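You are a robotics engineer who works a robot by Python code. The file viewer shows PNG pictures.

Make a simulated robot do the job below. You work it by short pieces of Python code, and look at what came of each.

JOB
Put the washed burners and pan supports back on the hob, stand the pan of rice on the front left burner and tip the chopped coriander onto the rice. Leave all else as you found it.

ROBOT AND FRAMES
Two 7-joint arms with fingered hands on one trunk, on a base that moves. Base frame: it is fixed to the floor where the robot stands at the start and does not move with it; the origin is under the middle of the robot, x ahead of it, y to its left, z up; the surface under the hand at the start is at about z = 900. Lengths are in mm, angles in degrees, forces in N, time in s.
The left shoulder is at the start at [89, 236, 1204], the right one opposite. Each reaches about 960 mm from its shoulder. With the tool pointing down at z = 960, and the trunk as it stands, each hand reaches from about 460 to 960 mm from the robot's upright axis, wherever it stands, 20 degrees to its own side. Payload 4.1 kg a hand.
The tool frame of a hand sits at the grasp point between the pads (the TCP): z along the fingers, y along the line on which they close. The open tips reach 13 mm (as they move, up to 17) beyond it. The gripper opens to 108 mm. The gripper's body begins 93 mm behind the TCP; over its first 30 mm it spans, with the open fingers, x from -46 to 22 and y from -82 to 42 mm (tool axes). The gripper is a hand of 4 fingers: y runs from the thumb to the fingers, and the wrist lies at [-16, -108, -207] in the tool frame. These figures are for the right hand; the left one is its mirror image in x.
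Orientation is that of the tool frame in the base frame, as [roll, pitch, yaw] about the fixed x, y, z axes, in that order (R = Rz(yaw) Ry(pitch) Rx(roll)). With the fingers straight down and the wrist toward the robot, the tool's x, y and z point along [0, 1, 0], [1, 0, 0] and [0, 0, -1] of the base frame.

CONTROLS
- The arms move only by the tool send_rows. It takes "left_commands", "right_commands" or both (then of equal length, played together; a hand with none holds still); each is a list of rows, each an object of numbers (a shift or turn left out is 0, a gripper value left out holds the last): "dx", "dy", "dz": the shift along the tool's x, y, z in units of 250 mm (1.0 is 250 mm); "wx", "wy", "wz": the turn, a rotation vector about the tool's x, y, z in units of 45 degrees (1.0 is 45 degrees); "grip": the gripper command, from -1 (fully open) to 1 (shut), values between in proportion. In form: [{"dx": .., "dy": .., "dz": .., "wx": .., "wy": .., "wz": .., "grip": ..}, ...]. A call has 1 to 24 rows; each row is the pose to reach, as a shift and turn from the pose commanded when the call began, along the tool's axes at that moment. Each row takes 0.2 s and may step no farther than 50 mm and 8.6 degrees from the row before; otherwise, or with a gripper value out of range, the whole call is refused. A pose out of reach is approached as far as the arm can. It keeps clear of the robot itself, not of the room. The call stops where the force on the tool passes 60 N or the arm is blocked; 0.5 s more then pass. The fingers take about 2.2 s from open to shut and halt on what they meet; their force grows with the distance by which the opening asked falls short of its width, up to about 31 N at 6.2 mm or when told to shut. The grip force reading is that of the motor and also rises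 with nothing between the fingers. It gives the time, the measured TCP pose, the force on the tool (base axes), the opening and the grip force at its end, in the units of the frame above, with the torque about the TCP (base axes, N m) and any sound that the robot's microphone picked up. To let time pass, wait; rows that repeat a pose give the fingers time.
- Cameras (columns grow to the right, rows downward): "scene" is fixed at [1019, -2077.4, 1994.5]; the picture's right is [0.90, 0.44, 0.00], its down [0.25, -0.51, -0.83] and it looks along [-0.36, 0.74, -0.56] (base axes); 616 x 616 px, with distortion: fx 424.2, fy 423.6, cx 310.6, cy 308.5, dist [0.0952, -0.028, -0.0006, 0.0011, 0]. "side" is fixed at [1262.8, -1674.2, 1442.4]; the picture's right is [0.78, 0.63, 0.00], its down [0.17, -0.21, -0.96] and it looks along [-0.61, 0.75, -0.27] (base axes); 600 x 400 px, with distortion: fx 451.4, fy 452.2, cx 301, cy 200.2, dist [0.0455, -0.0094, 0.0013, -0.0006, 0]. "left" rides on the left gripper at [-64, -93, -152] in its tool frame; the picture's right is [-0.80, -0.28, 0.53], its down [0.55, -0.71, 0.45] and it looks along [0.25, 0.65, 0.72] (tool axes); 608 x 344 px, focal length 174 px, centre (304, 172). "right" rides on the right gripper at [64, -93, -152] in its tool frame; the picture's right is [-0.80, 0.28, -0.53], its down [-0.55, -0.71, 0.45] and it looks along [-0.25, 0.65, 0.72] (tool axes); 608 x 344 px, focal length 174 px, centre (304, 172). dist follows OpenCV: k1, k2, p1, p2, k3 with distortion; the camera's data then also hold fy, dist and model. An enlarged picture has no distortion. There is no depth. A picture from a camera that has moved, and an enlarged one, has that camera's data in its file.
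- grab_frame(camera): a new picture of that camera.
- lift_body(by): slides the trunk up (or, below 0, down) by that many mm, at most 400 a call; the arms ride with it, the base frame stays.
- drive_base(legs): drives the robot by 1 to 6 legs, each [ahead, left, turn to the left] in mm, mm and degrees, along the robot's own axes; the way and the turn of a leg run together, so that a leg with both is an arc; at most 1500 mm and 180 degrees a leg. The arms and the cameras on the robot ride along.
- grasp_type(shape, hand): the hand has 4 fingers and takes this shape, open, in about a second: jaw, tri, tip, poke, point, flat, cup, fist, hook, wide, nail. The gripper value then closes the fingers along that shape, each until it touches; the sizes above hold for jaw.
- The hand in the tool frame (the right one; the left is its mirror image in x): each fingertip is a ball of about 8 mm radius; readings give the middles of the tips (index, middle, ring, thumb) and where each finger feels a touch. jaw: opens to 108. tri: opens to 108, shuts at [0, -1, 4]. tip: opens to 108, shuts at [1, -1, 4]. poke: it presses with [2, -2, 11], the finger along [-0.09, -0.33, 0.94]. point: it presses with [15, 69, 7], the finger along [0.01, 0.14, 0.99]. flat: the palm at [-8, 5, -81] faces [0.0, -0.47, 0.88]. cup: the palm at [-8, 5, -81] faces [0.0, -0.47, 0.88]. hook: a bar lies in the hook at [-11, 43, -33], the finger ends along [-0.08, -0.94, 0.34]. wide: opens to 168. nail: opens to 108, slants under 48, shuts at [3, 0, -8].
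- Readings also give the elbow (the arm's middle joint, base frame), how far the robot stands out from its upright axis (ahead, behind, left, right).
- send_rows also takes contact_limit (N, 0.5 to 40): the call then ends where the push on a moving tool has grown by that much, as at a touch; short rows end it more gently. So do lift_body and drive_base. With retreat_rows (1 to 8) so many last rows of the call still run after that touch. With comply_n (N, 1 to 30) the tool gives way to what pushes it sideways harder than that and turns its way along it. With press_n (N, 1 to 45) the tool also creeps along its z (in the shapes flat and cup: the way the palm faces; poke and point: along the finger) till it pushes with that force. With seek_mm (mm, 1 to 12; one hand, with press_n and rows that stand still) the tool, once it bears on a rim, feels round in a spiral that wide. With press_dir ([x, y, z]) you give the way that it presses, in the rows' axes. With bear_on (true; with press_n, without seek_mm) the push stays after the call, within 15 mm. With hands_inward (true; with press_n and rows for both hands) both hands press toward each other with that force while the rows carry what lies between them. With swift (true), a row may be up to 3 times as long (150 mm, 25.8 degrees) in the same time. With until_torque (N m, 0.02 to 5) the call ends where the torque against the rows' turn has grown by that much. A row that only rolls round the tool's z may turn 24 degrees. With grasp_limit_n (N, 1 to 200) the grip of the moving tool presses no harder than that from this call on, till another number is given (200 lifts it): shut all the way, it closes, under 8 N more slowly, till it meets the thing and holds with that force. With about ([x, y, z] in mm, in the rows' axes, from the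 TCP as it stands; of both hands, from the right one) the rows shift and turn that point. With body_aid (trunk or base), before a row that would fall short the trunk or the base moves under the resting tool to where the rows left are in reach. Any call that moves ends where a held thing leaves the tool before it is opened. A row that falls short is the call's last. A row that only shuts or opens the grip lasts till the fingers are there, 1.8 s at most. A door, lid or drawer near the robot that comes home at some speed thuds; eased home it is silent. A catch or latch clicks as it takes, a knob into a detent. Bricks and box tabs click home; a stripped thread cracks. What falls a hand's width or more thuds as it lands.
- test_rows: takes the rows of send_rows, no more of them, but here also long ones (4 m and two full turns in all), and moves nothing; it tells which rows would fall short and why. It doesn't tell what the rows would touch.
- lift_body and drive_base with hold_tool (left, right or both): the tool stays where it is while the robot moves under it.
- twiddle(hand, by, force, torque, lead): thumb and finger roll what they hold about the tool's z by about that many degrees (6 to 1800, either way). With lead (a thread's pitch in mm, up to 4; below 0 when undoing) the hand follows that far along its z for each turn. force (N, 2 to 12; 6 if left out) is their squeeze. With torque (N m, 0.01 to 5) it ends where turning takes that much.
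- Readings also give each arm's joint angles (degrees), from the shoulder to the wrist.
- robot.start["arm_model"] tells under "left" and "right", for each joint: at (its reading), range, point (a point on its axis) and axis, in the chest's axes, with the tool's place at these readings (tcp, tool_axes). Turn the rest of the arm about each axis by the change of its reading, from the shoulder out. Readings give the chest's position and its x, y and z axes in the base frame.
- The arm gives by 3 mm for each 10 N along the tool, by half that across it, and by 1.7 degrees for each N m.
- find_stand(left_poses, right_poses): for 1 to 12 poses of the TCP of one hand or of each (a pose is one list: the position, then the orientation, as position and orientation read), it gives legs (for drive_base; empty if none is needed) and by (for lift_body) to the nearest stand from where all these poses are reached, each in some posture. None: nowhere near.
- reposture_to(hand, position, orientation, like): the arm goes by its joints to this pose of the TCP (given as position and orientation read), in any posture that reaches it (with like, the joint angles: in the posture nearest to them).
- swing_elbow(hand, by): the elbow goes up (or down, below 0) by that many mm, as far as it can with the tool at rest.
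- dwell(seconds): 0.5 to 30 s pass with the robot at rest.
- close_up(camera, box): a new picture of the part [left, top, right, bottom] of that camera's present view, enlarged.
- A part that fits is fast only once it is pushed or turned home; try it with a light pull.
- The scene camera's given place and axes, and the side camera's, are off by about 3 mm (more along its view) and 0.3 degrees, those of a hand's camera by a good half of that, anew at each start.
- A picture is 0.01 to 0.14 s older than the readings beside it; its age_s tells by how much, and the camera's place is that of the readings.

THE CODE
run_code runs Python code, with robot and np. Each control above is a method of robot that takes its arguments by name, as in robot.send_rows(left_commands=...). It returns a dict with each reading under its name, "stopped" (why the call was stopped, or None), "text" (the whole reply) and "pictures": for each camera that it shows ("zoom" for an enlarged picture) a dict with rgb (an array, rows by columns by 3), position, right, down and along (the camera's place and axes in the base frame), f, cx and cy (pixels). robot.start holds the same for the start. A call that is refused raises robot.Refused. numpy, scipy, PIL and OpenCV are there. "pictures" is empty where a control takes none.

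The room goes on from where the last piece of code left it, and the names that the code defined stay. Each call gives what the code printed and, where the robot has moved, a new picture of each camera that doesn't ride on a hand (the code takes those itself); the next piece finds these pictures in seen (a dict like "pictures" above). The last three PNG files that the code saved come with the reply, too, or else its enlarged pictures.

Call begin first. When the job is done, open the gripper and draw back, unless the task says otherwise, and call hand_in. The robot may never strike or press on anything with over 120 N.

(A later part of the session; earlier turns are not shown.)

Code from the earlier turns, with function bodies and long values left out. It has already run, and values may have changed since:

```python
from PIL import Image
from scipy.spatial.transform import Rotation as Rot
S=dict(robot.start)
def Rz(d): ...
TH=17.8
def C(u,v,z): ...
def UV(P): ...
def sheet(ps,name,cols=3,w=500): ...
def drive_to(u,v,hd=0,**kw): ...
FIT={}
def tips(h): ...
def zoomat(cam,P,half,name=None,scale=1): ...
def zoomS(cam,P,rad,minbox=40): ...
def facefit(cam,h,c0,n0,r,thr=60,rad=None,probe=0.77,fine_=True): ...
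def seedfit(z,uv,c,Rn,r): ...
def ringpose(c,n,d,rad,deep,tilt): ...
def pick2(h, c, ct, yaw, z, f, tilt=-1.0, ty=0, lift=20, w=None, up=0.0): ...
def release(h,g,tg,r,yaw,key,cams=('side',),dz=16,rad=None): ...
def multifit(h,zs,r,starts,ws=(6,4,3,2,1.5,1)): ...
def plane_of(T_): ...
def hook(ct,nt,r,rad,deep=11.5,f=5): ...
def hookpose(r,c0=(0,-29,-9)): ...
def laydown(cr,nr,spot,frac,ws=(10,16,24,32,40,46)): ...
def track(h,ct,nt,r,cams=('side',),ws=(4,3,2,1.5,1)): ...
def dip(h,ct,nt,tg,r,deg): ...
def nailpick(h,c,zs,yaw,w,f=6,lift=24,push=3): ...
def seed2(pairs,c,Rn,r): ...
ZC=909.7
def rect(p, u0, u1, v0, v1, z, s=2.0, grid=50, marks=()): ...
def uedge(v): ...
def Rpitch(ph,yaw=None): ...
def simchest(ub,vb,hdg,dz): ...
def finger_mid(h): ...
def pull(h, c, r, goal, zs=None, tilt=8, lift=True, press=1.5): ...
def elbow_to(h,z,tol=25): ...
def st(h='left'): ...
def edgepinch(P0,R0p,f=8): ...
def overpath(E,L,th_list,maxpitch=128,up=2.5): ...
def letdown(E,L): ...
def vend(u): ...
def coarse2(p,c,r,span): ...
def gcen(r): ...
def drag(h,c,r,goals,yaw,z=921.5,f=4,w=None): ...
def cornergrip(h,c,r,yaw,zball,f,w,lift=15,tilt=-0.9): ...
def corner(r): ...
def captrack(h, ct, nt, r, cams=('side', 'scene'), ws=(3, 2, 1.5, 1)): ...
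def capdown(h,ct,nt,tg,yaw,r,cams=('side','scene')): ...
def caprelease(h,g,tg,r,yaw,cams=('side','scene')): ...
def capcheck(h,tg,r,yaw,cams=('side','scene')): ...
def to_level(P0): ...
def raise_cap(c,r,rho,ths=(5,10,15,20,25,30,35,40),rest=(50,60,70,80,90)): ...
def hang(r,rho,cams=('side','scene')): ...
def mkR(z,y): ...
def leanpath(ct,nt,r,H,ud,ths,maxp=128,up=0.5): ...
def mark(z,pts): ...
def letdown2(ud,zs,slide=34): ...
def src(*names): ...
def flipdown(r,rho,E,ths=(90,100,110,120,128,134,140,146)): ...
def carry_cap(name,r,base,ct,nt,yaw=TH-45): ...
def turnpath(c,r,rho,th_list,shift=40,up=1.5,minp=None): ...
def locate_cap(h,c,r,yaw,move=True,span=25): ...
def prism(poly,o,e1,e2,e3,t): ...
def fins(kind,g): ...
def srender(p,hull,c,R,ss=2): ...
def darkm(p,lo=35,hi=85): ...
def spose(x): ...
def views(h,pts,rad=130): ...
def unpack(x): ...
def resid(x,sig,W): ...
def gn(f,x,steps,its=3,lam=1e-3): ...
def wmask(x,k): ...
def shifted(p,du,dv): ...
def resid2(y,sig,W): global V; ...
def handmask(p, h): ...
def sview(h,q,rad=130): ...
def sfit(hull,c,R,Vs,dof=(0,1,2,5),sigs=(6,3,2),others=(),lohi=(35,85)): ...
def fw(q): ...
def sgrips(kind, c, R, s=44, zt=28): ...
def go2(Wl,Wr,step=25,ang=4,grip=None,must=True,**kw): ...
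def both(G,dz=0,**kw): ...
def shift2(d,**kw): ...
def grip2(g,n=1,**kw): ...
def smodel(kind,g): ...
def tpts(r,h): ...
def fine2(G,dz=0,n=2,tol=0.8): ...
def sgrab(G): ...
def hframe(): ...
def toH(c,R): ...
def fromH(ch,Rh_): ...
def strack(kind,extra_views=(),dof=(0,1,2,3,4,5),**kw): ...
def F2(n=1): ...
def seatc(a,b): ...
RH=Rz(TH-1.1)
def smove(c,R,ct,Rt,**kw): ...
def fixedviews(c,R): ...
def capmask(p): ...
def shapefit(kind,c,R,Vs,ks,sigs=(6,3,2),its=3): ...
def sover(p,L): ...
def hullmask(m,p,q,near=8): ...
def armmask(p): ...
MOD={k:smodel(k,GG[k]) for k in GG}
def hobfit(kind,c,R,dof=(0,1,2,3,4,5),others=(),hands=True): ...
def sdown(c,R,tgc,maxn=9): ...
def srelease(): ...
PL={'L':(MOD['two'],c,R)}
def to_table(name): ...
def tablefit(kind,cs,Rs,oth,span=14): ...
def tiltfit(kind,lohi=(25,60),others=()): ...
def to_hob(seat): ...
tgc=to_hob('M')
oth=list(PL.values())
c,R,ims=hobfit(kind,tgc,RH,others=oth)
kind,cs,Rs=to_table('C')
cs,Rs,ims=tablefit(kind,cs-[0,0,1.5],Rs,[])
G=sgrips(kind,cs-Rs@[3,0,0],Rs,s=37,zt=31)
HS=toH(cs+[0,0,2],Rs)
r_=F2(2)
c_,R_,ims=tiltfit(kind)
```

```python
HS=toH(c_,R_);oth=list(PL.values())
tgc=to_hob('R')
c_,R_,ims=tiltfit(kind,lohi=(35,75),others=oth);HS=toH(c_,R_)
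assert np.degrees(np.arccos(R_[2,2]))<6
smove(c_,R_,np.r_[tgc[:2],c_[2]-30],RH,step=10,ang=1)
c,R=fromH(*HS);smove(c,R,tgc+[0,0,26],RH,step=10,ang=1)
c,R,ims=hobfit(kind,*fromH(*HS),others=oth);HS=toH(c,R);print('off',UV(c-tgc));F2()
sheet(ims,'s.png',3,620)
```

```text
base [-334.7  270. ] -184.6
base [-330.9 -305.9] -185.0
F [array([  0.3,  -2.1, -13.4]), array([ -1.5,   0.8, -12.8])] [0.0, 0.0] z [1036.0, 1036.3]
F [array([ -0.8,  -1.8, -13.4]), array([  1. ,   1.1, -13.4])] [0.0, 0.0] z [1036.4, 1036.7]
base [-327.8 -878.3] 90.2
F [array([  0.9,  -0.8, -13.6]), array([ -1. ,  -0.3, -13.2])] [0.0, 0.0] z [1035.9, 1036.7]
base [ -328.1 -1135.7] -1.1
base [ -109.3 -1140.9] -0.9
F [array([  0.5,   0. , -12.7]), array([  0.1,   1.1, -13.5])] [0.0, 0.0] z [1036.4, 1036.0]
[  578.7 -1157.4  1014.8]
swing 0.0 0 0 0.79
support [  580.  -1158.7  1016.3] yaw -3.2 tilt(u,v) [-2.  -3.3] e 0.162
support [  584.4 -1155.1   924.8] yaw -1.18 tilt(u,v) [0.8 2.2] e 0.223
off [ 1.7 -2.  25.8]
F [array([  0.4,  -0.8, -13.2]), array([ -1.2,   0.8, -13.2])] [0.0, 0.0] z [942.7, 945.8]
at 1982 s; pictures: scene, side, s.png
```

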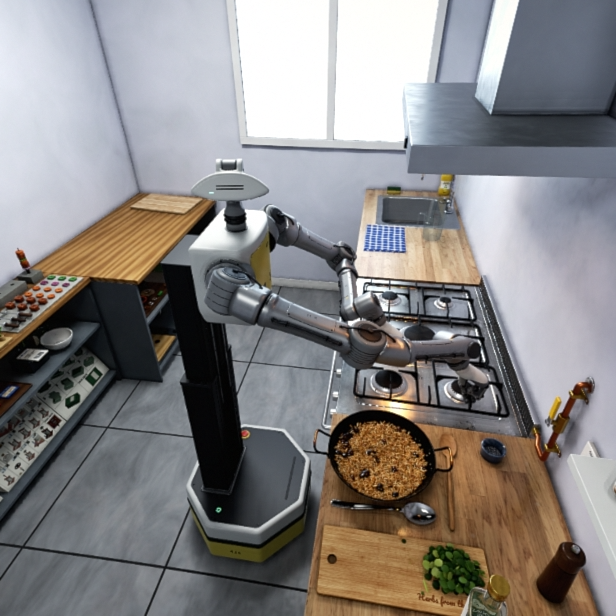

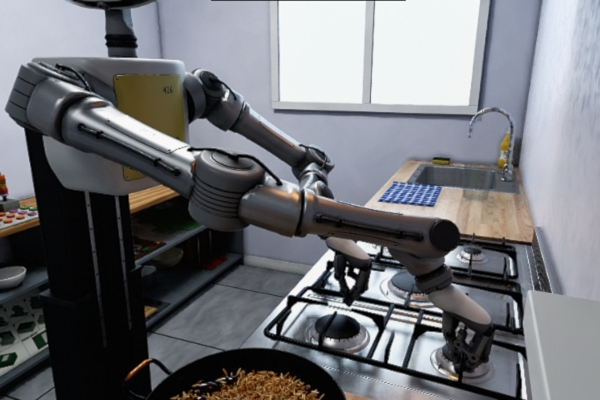

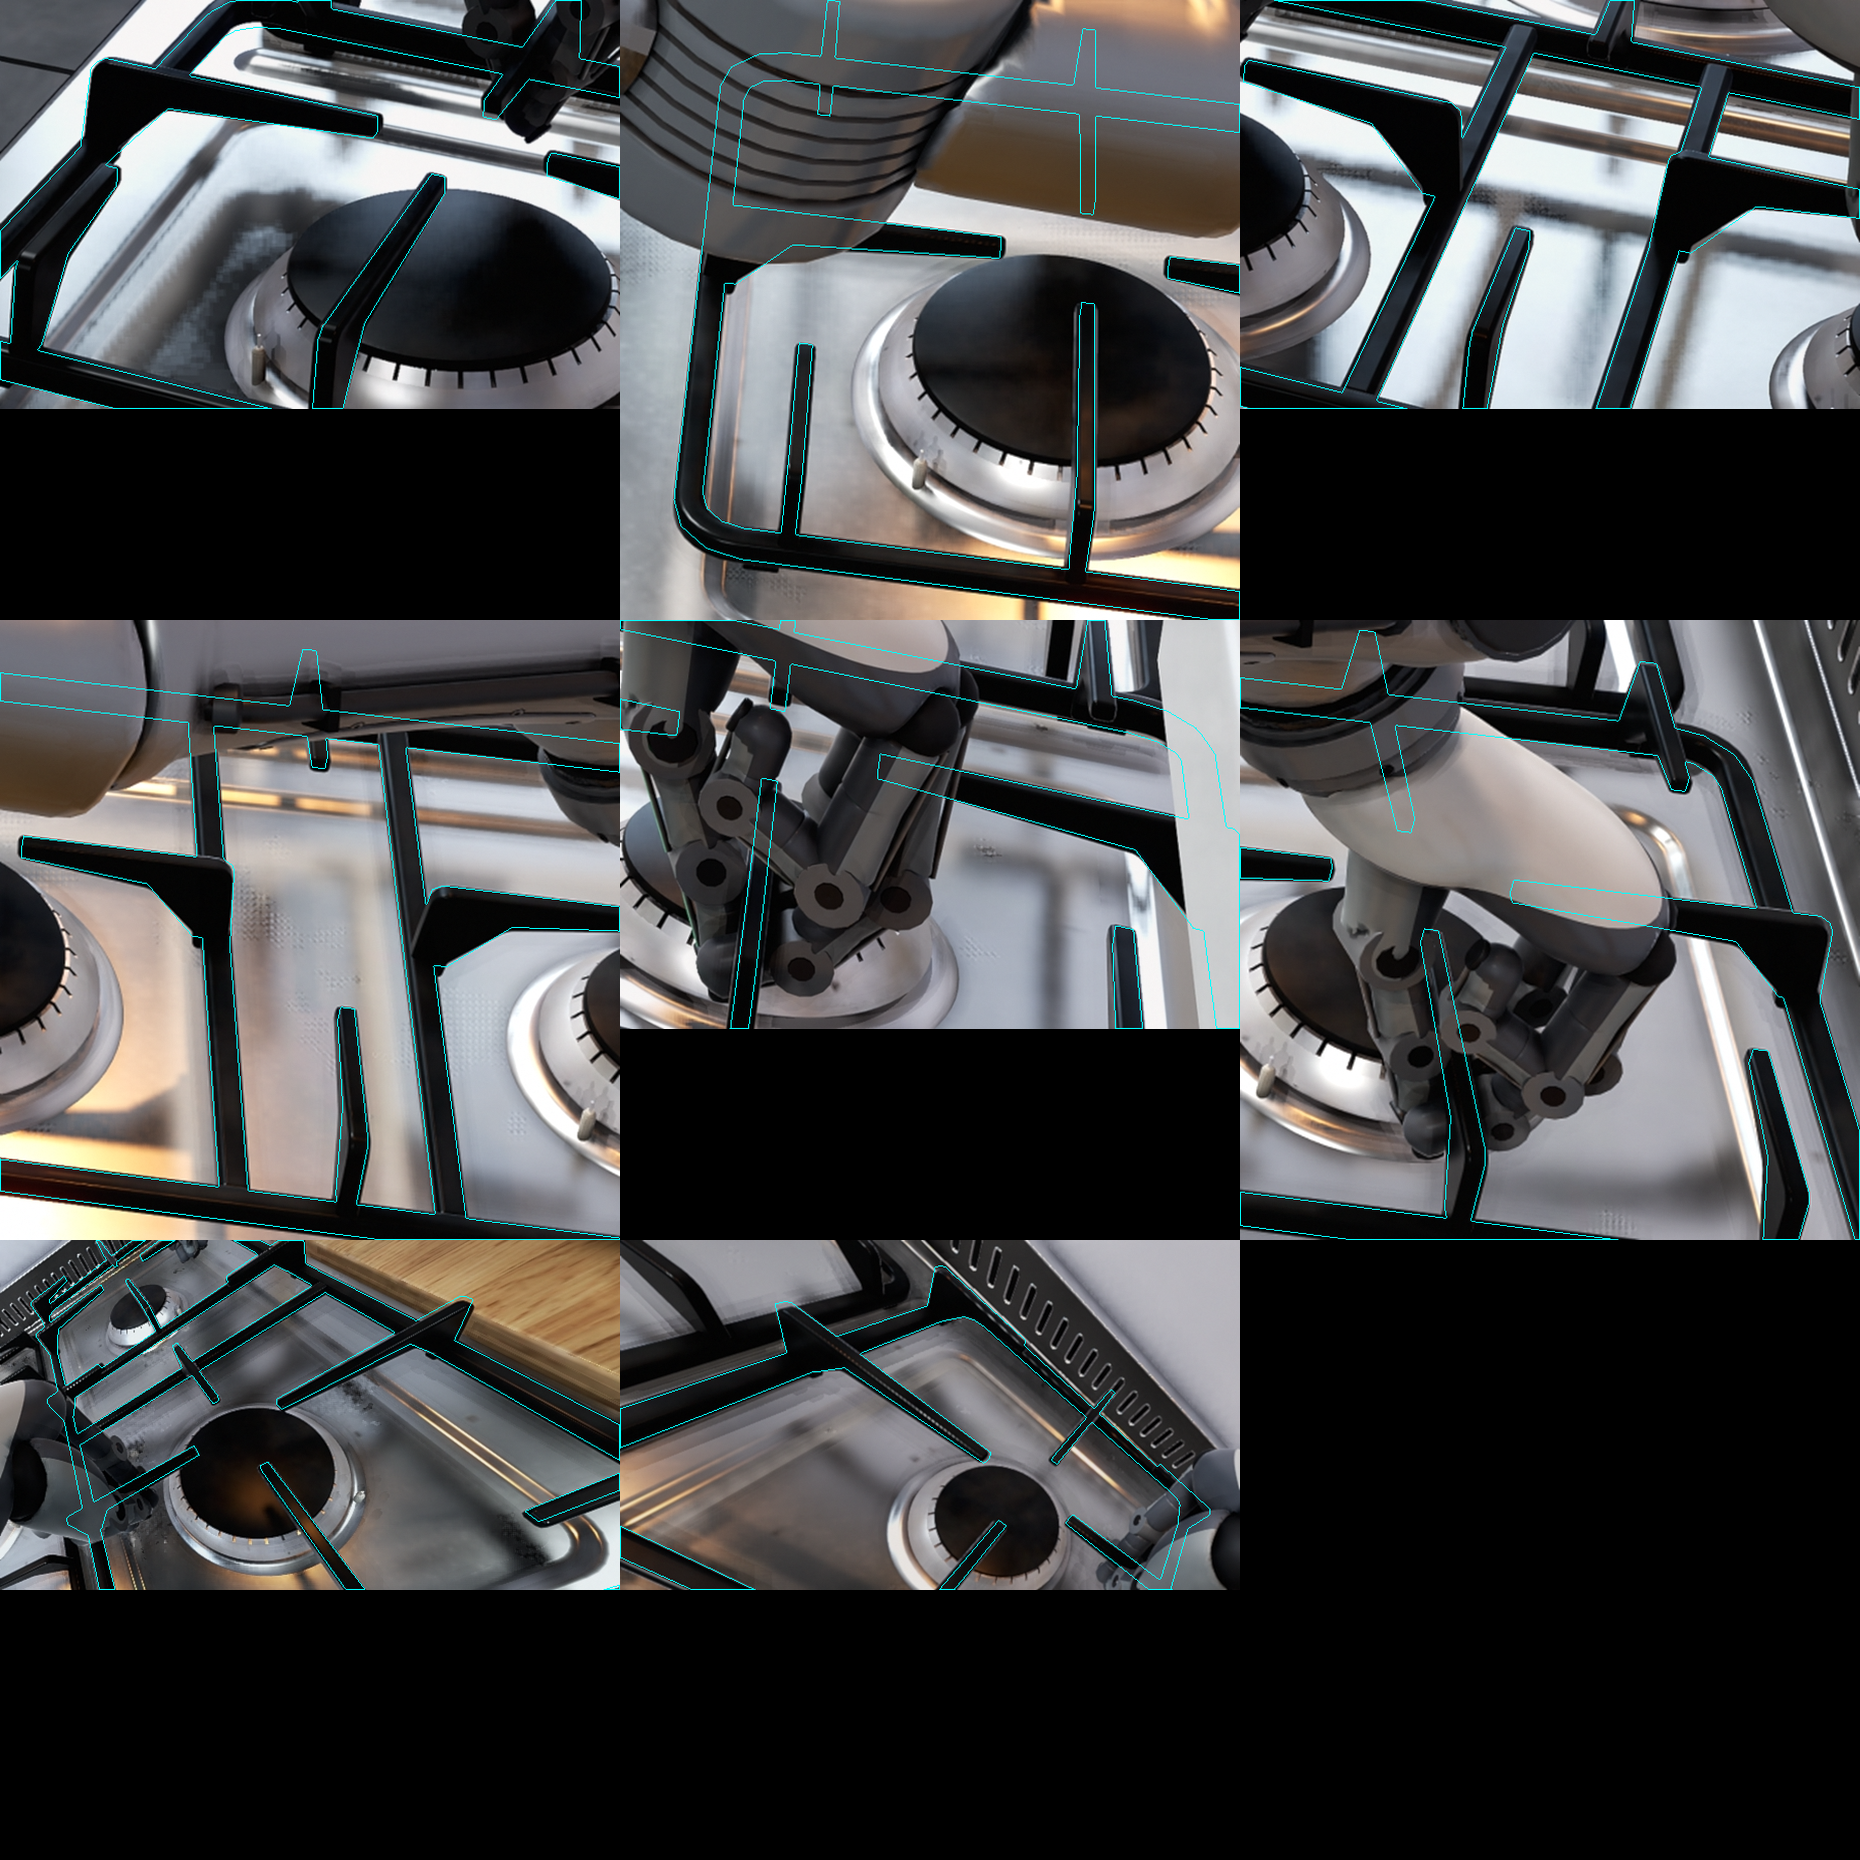

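```python
smove(c,R,tgc+[0,0,14],Rot.from_rotvec(Rot.from_matrix(R@RH.T).as_rotvec()*[0.4,0.4,0]).as_matrix()@RH,step=4,ang=0.7)
c,R,ims=hobfit(kind,*fromH(*HS),others=oth);HS=toH(c,R);print('off',UV(c-tgc))
def clr():
    t=tips('left')[[0,1,3]];print('left tips r,z',[(round(float(np.linalg.norm(a[:2]-FIT['FR'][:2])),1),round(float(a[2]),1)) for a in t])
clr()
yw=(TH-1.1)-np.degrees(np.arctan2(R[1,0],R[0,0]));smove(c,R,np.r_[tgc[:2],c[2]-4],Rz(yw)@R,step=3)
for i in range(8):
    shift2(np.array([0,0,-2.5]));F2();clr()
    if S['left_contact_force'][2]+S['right_contact_force'][2]>-16: break
c,R,ims=hobfit(kind,tgc,RH,others=oth);print('off',UV(c-tgc))
sheet(ims,'s.png',3,620)
```

```text
support [  581.3 -1152.7   913.6] yaw -0.98 tilt(u,v) [1.  1.4] e 0.224
off [-1.4  0.5 14.6]
left tips r,z [(70.4, 928.4), (91.1, 930.5), (78.0, 930.1)]
F [array([  0.8,  -0.8, -13.1]), array([ -0.4,   1. , -12. ])] [0.0, 0.0] z [925.9, 924.6]
left tips r,z [(68.9, 921.9), (90.6, 922.6), (76.4, 923.6)]
F [array([  0.5,  -0.6, -12.2]), array([ -1.1,  -0.5, -12.6])] [0.0, 0.0] z [922.7, 923.9]
left tips r,z [(69.3, 918.8), (89.4, 920.6), (76.7, 920.4)]
F [array([  1.6,  -0.6, -12.2]), array([ -1.6,   1. , -12.5])] [0.0, 0.0] z [921.6, 920.8]
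left tips r,z [(70.1, 917.6), (89.9, 919.4), (77.6, 919.3)]
F [array([  1.7,  -0.6, -12.5]), array([ -1.6,   1.6, -12.5])] [0.0, 0.0] z [919.4, 919.3]
left tips r,z [(69.6, 915.5), (91.6, 917.4), (77.0, 917.1)]
F [array([  1.6,  -0.7, -10.5]), array([-2.6,  0.6, -7.6])] [0.0, 0.0] z [917.3, 918.0]
left tips r,z [(69.5, 913.3), (90.4, 914.4), (77.0, 915.0)]
F [array([ 1.8, -1.7, -4.5]), array([-0.2,  2.1, -5.4])] [0.0, 0.0] z [916.5, 916.4]
left tips r,z [(69.6, 912.5), (89.3, 915.0), (76.8, 915.9)]
support [  583.4 -1152.8   897.8] yaw -1.35 tilt(u,v) [-0.1  0.4] e 0.233
off [ 0.8  0.3 -1.2]
at 1993 s; pictures: scene, side, s.png
```

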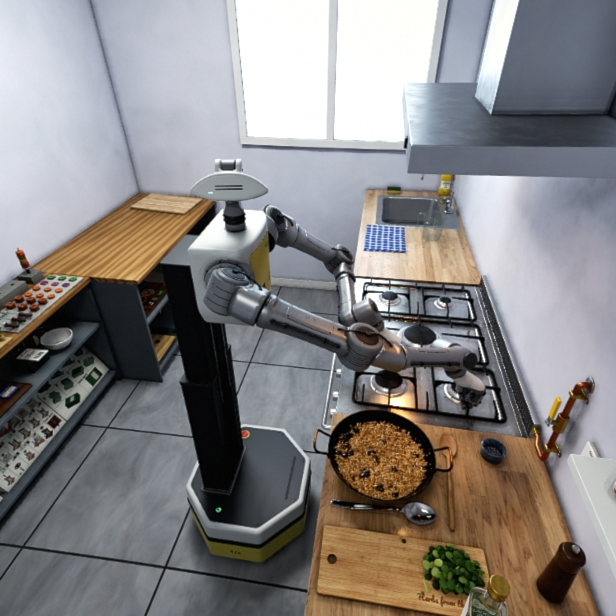

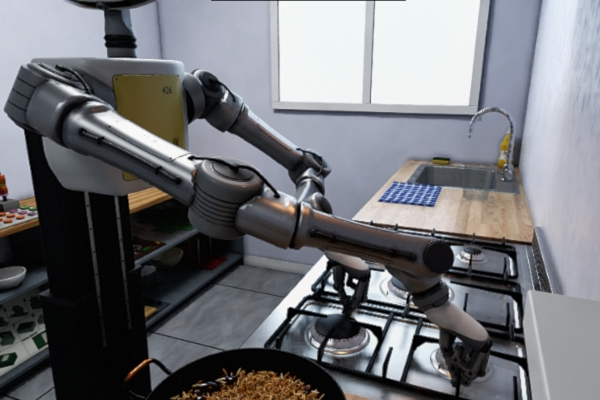

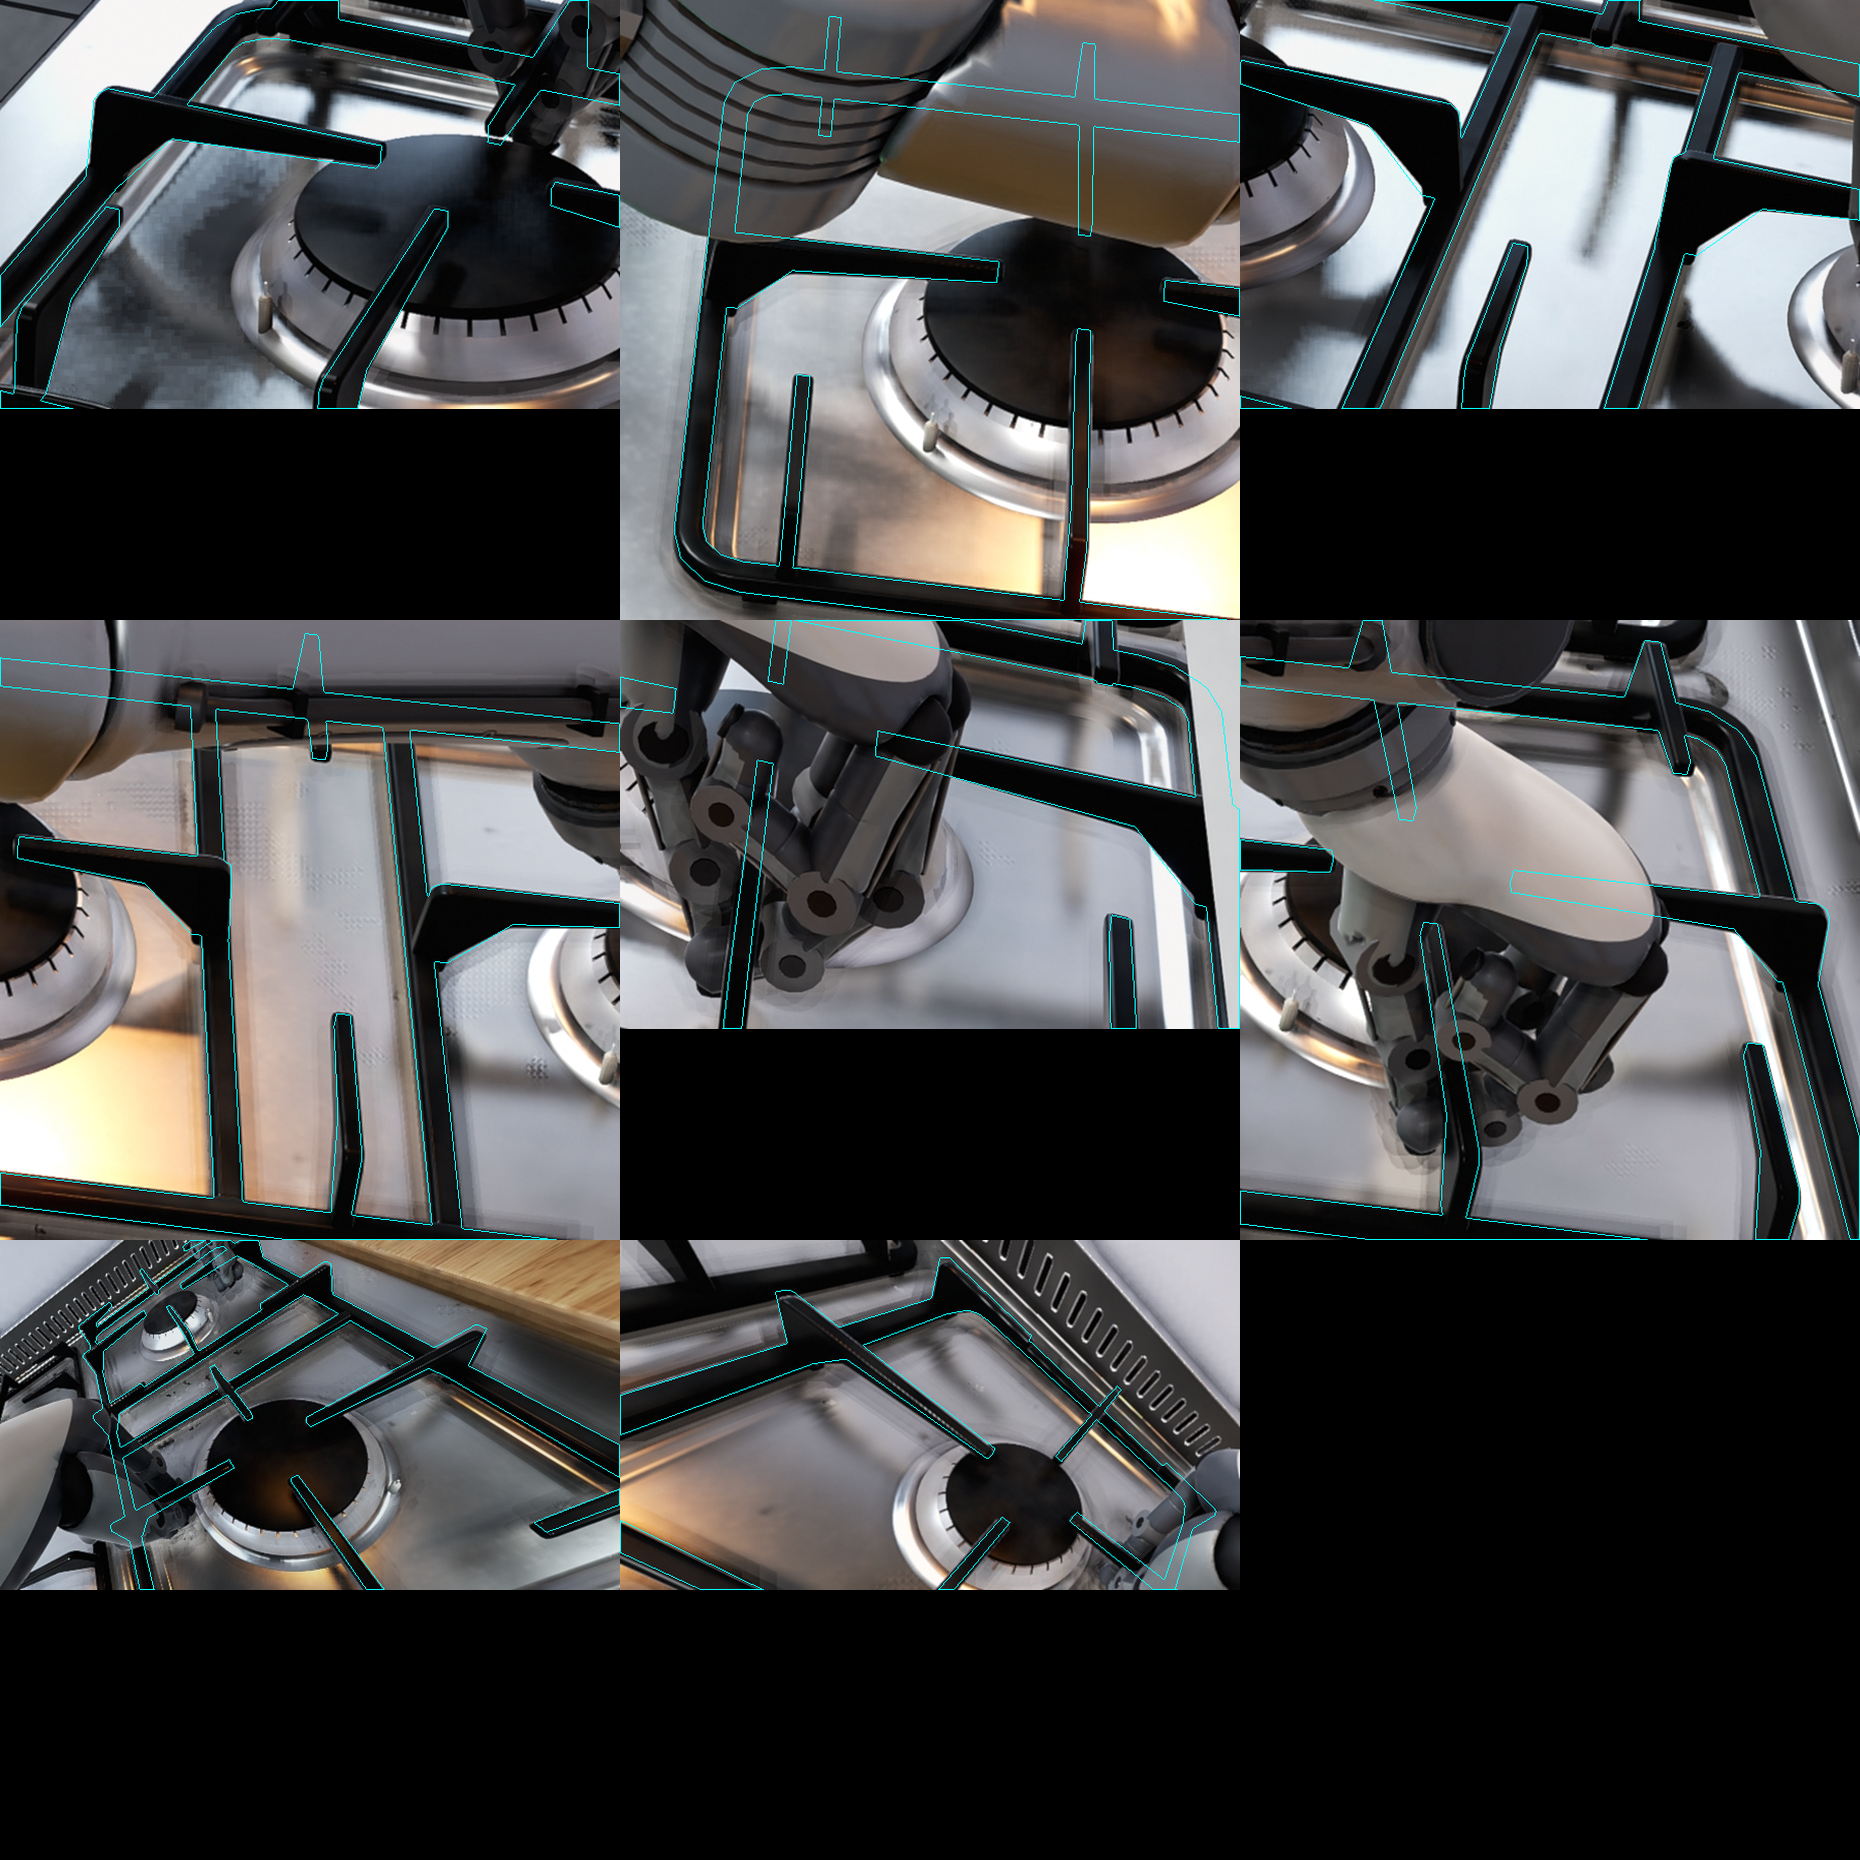

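```python
srelease()
c,R,ims=hobfit(kind,tgc,RH,others=oth);print('off',UV(c-tgc));PL['R']=(MOD['two'],c,R)
shift2(np.array([0,0,120.]),step=40)
drive_to(-420,-1140,0)
sheet([zoomat('side',np.r_[FIT['top'+k][:2],919],70) for k in('FL','BL','CC','FR','BR')],'t.png',3,600)
ps=zoomat('scene',C(560,-1620,930),400);PANIM=ps
sheet([ps,zoomat('side',C(440,-1470,980),150)],'s.png',2,950)
Image.fromarray(rect(ps,200,950,-2000,-1250,ZC,s=2)).save('u.png')
```

```text
F [array([ 0.5, -0.9, -0.6]), array([-0.2, -0.8,  0.3])] [29.5, 28.5] z [916.9, 917.2]
support [  582.6 -1153.4   898.1] yaw -1.76 tilt(u,v) [-0.1  0.3] e 0.258
off [-0.1 -0.2 -0.9]
base [ -420. -1139.] 0.1
at 2005 s; pictures: scene, side, t.png, s.png, u.png
```

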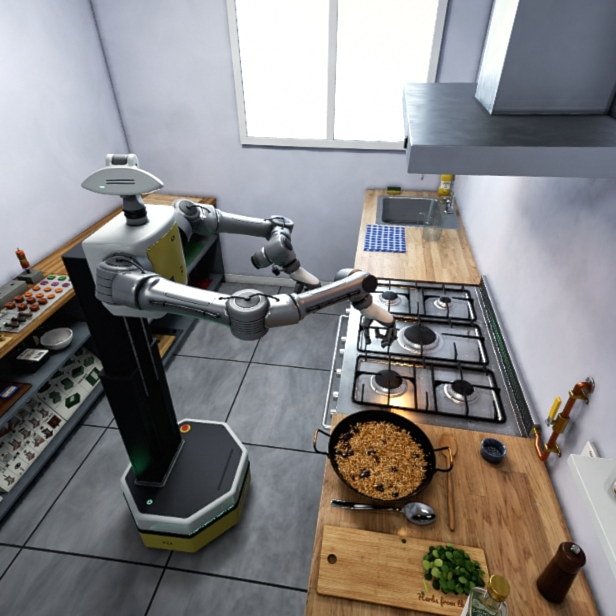

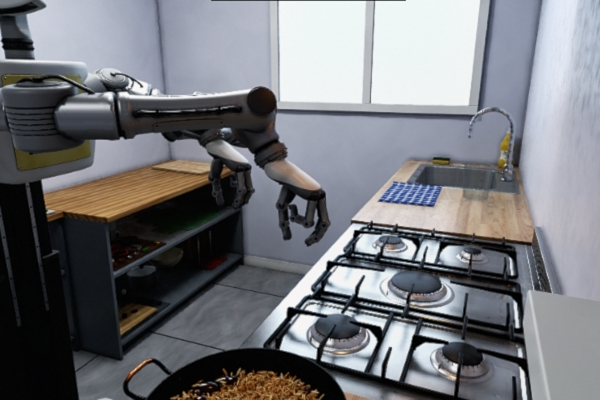

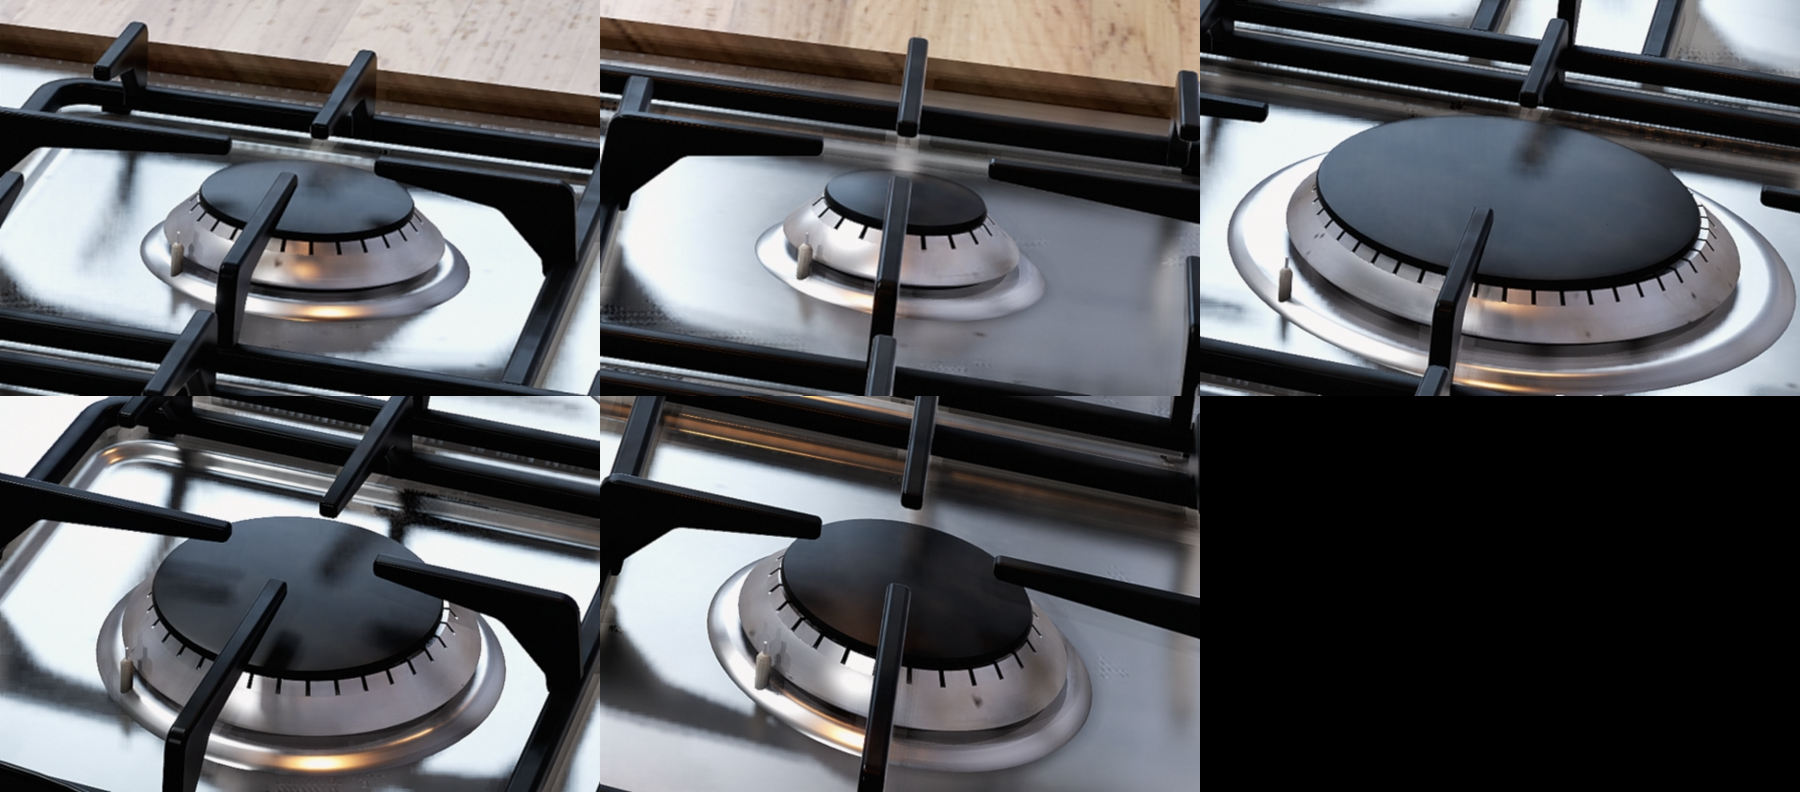

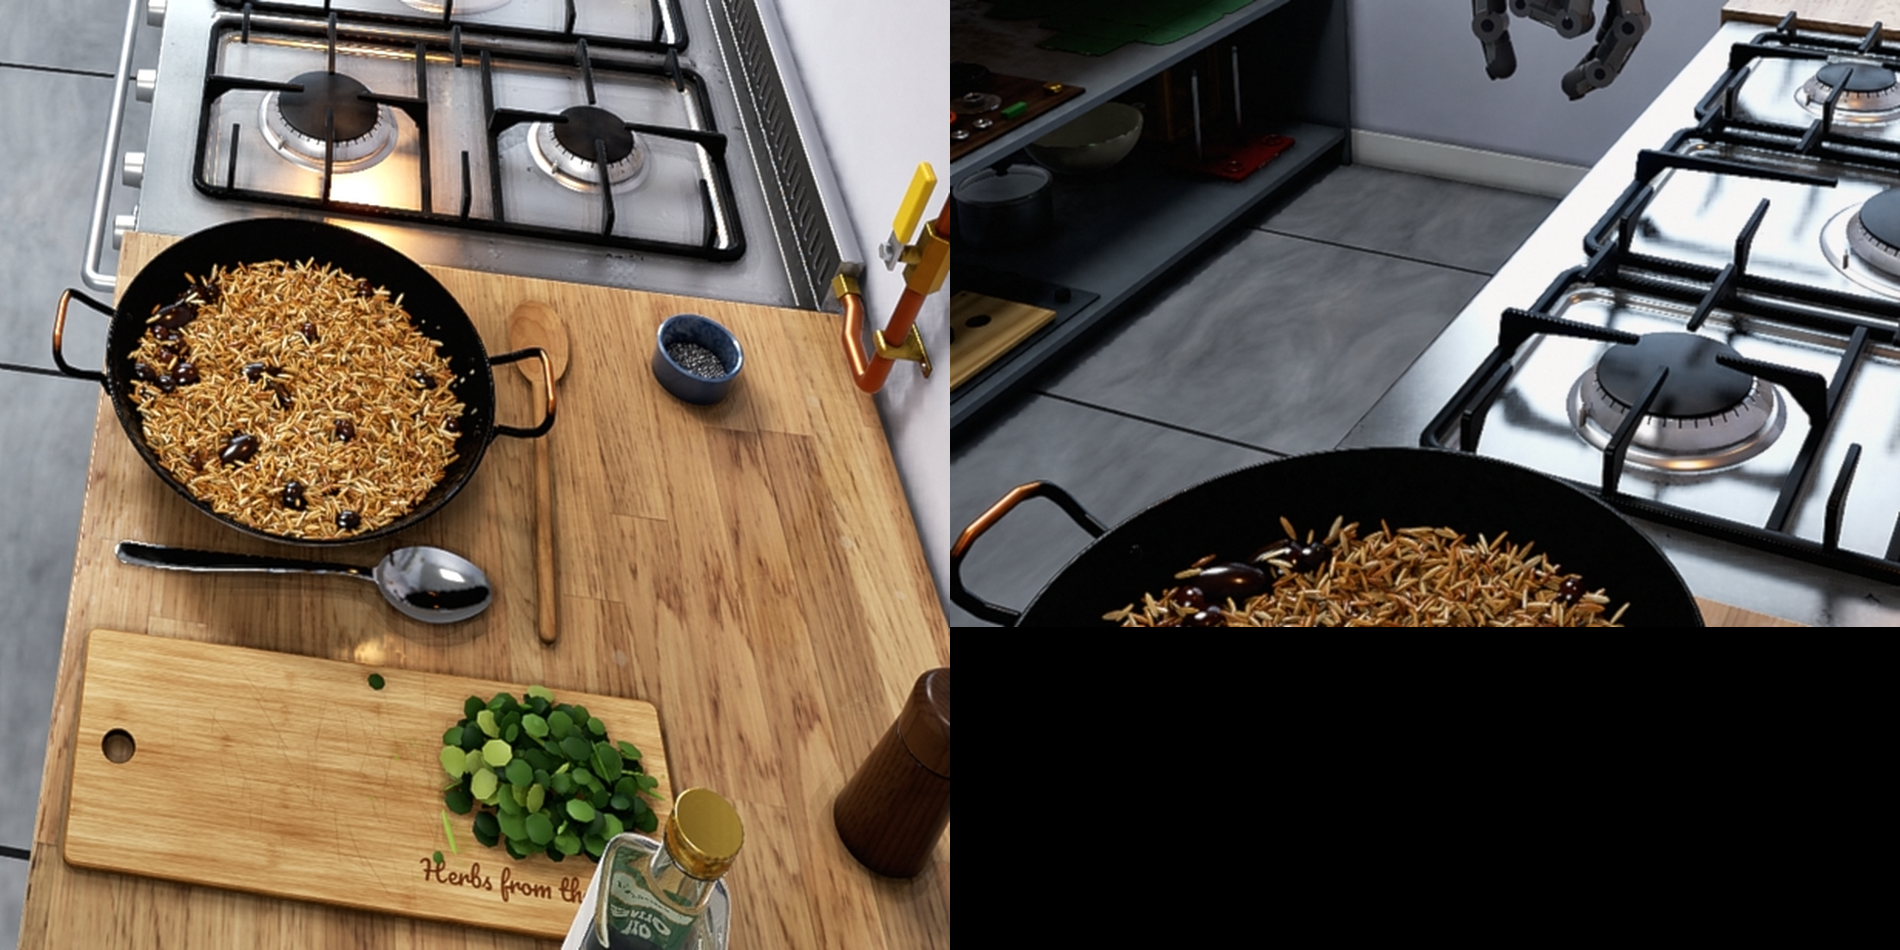

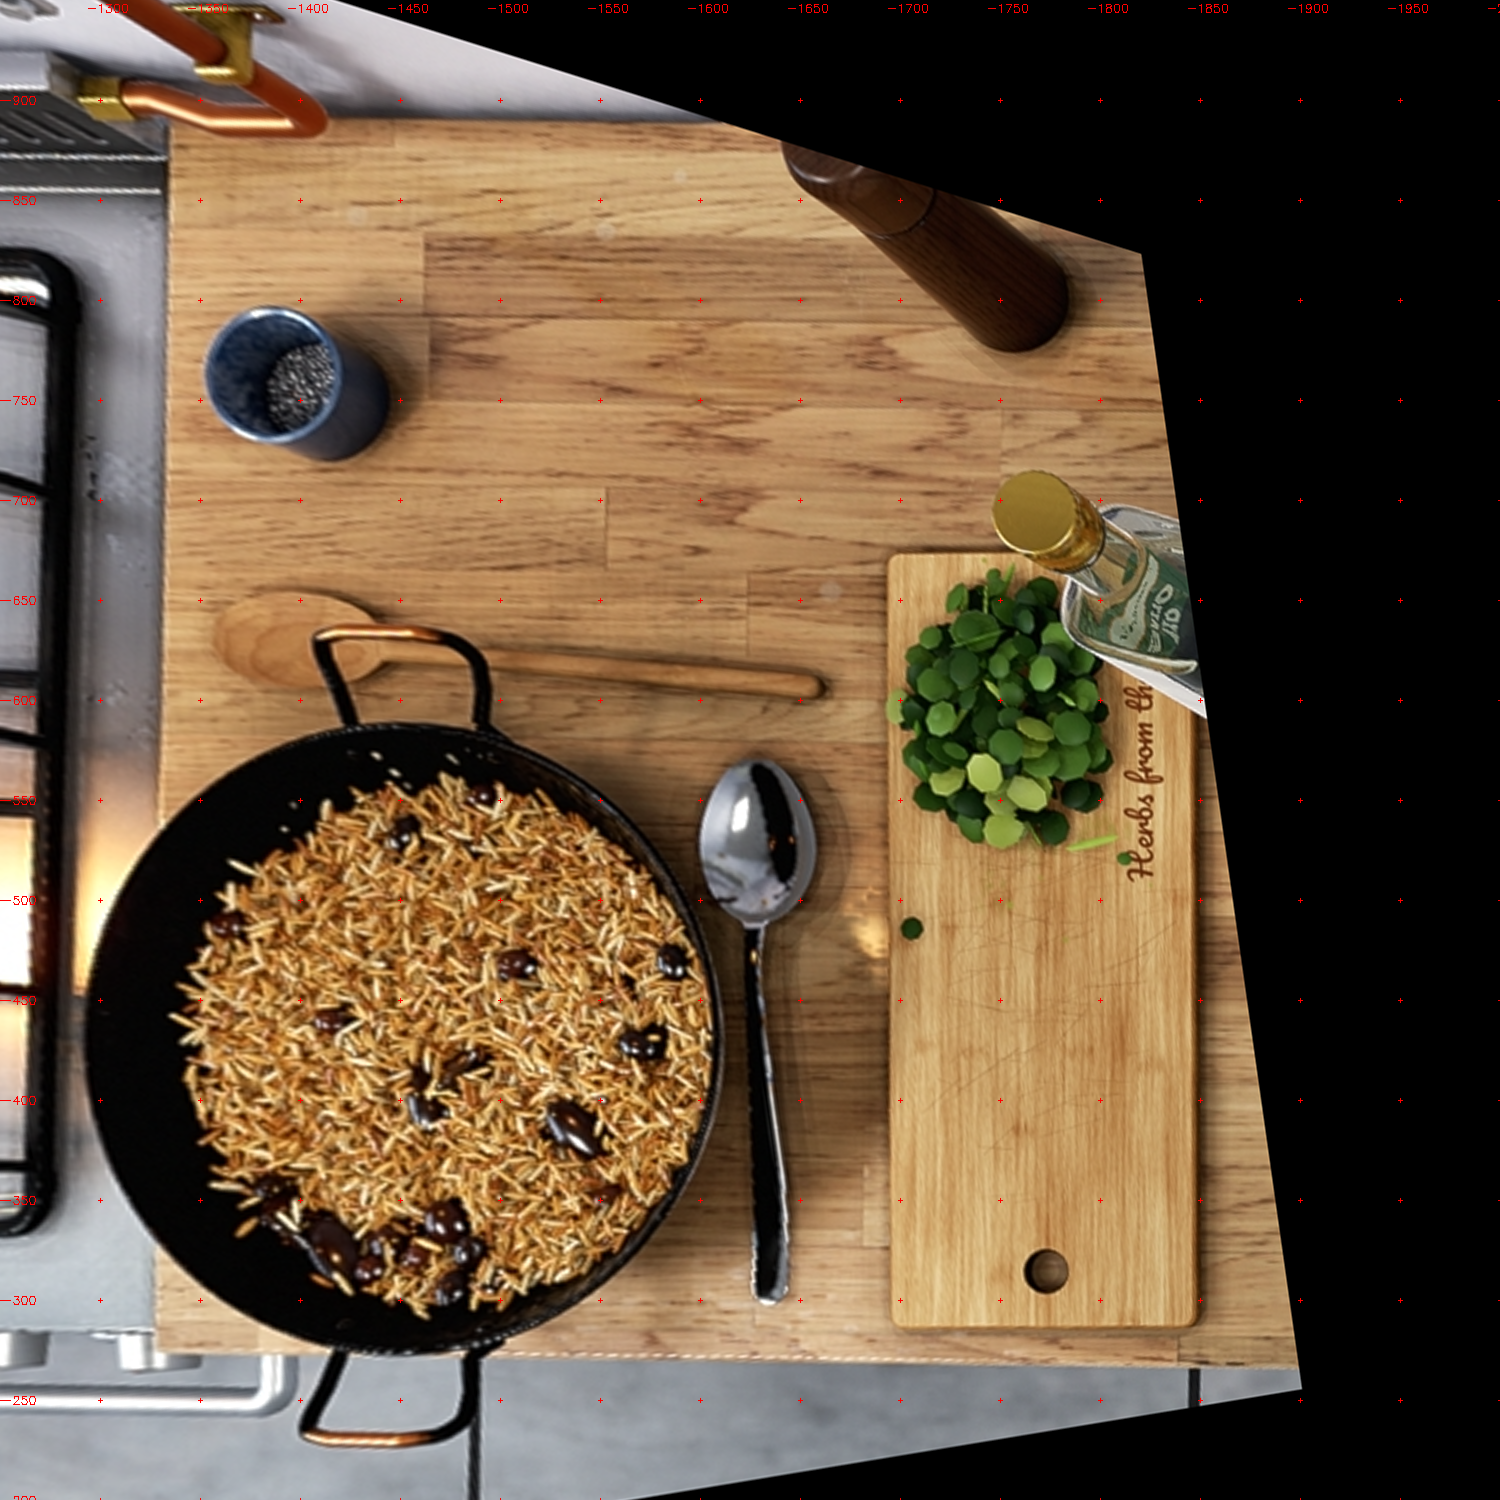

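```python
for h in('left','right'): print(h,[j['range'] for j in robot.start['arm_model'][h]['joints']] if 'joints' in robot.start['arm_model'][h] else robot.start['arm_model'][h])
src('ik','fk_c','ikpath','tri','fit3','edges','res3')
zA=zoomat('scene',C(245,-1495,1010),70);zB=zoomat('scene',C(620,-1500,1010),70);zC=zoomat('side',C(245,-1480,1020),45)
sheet([zA,zB,zC],'s.png',3,616)
```

```text
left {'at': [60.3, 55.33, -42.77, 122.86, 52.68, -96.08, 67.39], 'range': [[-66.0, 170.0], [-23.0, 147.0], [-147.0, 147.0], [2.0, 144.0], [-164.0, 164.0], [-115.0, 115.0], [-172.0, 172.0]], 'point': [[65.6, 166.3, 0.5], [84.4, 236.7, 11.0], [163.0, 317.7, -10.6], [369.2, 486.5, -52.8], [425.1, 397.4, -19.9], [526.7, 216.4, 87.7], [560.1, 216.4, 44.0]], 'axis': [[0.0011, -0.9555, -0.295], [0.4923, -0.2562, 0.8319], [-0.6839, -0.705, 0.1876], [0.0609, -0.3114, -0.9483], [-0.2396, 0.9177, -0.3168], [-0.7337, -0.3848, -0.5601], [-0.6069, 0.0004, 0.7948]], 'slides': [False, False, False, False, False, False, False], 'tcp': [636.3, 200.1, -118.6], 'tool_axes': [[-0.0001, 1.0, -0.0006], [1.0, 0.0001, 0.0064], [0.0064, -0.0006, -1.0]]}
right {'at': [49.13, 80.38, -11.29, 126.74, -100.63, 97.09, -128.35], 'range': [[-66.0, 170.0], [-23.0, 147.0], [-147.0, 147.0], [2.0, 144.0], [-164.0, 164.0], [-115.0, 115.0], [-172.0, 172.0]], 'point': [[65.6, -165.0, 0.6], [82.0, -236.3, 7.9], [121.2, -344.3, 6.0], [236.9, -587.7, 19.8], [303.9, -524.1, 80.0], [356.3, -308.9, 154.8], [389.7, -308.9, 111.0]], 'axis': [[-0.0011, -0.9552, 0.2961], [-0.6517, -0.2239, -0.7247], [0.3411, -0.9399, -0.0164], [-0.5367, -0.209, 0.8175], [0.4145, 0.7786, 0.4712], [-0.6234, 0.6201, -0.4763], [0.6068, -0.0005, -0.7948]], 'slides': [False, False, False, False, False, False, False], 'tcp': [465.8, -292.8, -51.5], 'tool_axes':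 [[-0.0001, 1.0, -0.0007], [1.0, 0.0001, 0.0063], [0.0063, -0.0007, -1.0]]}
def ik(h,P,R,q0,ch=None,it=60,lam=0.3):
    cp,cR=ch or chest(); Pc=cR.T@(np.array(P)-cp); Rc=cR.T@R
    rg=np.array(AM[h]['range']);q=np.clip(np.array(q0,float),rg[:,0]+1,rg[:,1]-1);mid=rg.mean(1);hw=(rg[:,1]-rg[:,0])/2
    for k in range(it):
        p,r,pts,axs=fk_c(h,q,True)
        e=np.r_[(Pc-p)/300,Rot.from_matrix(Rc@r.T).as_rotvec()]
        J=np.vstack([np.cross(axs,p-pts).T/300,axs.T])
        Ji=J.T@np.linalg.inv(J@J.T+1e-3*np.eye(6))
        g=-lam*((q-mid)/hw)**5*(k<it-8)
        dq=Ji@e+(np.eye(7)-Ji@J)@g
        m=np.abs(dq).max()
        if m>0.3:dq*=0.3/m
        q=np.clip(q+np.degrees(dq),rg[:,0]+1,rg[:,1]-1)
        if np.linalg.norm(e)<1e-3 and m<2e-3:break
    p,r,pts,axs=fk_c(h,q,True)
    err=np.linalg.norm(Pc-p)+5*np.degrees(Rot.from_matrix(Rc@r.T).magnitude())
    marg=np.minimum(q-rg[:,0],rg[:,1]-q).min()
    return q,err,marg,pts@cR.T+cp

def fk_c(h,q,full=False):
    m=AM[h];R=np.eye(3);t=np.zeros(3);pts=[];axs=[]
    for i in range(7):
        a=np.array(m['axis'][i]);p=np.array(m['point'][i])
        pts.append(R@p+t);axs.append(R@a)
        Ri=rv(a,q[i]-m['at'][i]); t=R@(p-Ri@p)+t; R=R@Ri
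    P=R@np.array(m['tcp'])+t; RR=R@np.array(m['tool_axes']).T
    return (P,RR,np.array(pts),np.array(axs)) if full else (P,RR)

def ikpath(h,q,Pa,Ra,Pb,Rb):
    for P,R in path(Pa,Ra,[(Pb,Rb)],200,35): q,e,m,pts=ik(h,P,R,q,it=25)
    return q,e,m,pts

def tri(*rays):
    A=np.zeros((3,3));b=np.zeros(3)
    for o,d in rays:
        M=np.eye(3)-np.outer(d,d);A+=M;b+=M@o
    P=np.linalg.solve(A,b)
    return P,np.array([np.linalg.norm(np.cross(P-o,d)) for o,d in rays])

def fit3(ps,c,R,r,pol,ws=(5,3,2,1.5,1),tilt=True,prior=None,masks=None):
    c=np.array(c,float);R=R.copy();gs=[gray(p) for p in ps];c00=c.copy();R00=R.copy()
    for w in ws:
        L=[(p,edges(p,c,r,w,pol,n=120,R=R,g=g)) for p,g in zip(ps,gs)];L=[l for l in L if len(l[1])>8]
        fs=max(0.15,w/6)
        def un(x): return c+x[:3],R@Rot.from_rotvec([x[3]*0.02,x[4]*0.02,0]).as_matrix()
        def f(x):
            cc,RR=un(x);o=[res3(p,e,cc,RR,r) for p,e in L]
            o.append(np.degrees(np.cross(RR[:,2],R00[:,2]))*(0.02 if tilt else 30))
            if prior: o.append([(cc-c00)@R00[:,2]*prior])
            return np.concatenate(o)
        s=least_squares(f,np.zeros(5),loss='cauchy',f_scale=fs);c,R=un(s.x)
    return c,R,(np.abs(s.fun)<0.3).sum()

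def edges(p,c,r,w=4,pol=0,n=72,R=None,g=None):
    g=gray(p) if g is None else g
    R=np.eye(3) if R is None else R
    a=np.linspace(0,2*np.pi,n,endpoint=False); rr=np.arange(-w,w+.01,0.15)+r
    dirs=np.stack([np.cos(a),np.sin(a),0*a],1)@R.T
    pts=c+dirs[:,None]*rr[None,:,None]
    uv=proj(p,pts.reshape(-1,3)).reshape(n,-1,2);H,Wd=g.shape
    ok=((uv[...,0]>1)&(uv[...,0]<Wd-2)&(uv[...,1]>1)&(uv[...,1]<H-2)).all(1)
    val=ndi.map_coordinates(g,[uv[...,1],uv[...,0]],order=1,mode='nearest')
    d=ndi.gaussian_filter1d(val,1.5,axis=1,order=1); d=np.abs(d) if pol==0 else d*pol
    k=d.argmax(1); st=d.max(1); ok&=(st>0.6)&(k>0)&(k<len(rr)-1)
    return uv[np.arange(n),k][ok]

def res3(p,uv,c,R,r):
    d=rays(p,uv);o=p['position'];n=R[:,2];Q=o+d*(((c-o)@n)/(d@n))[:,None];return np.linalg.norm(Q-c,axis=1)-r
at 2005 s; pictures: s.png
```

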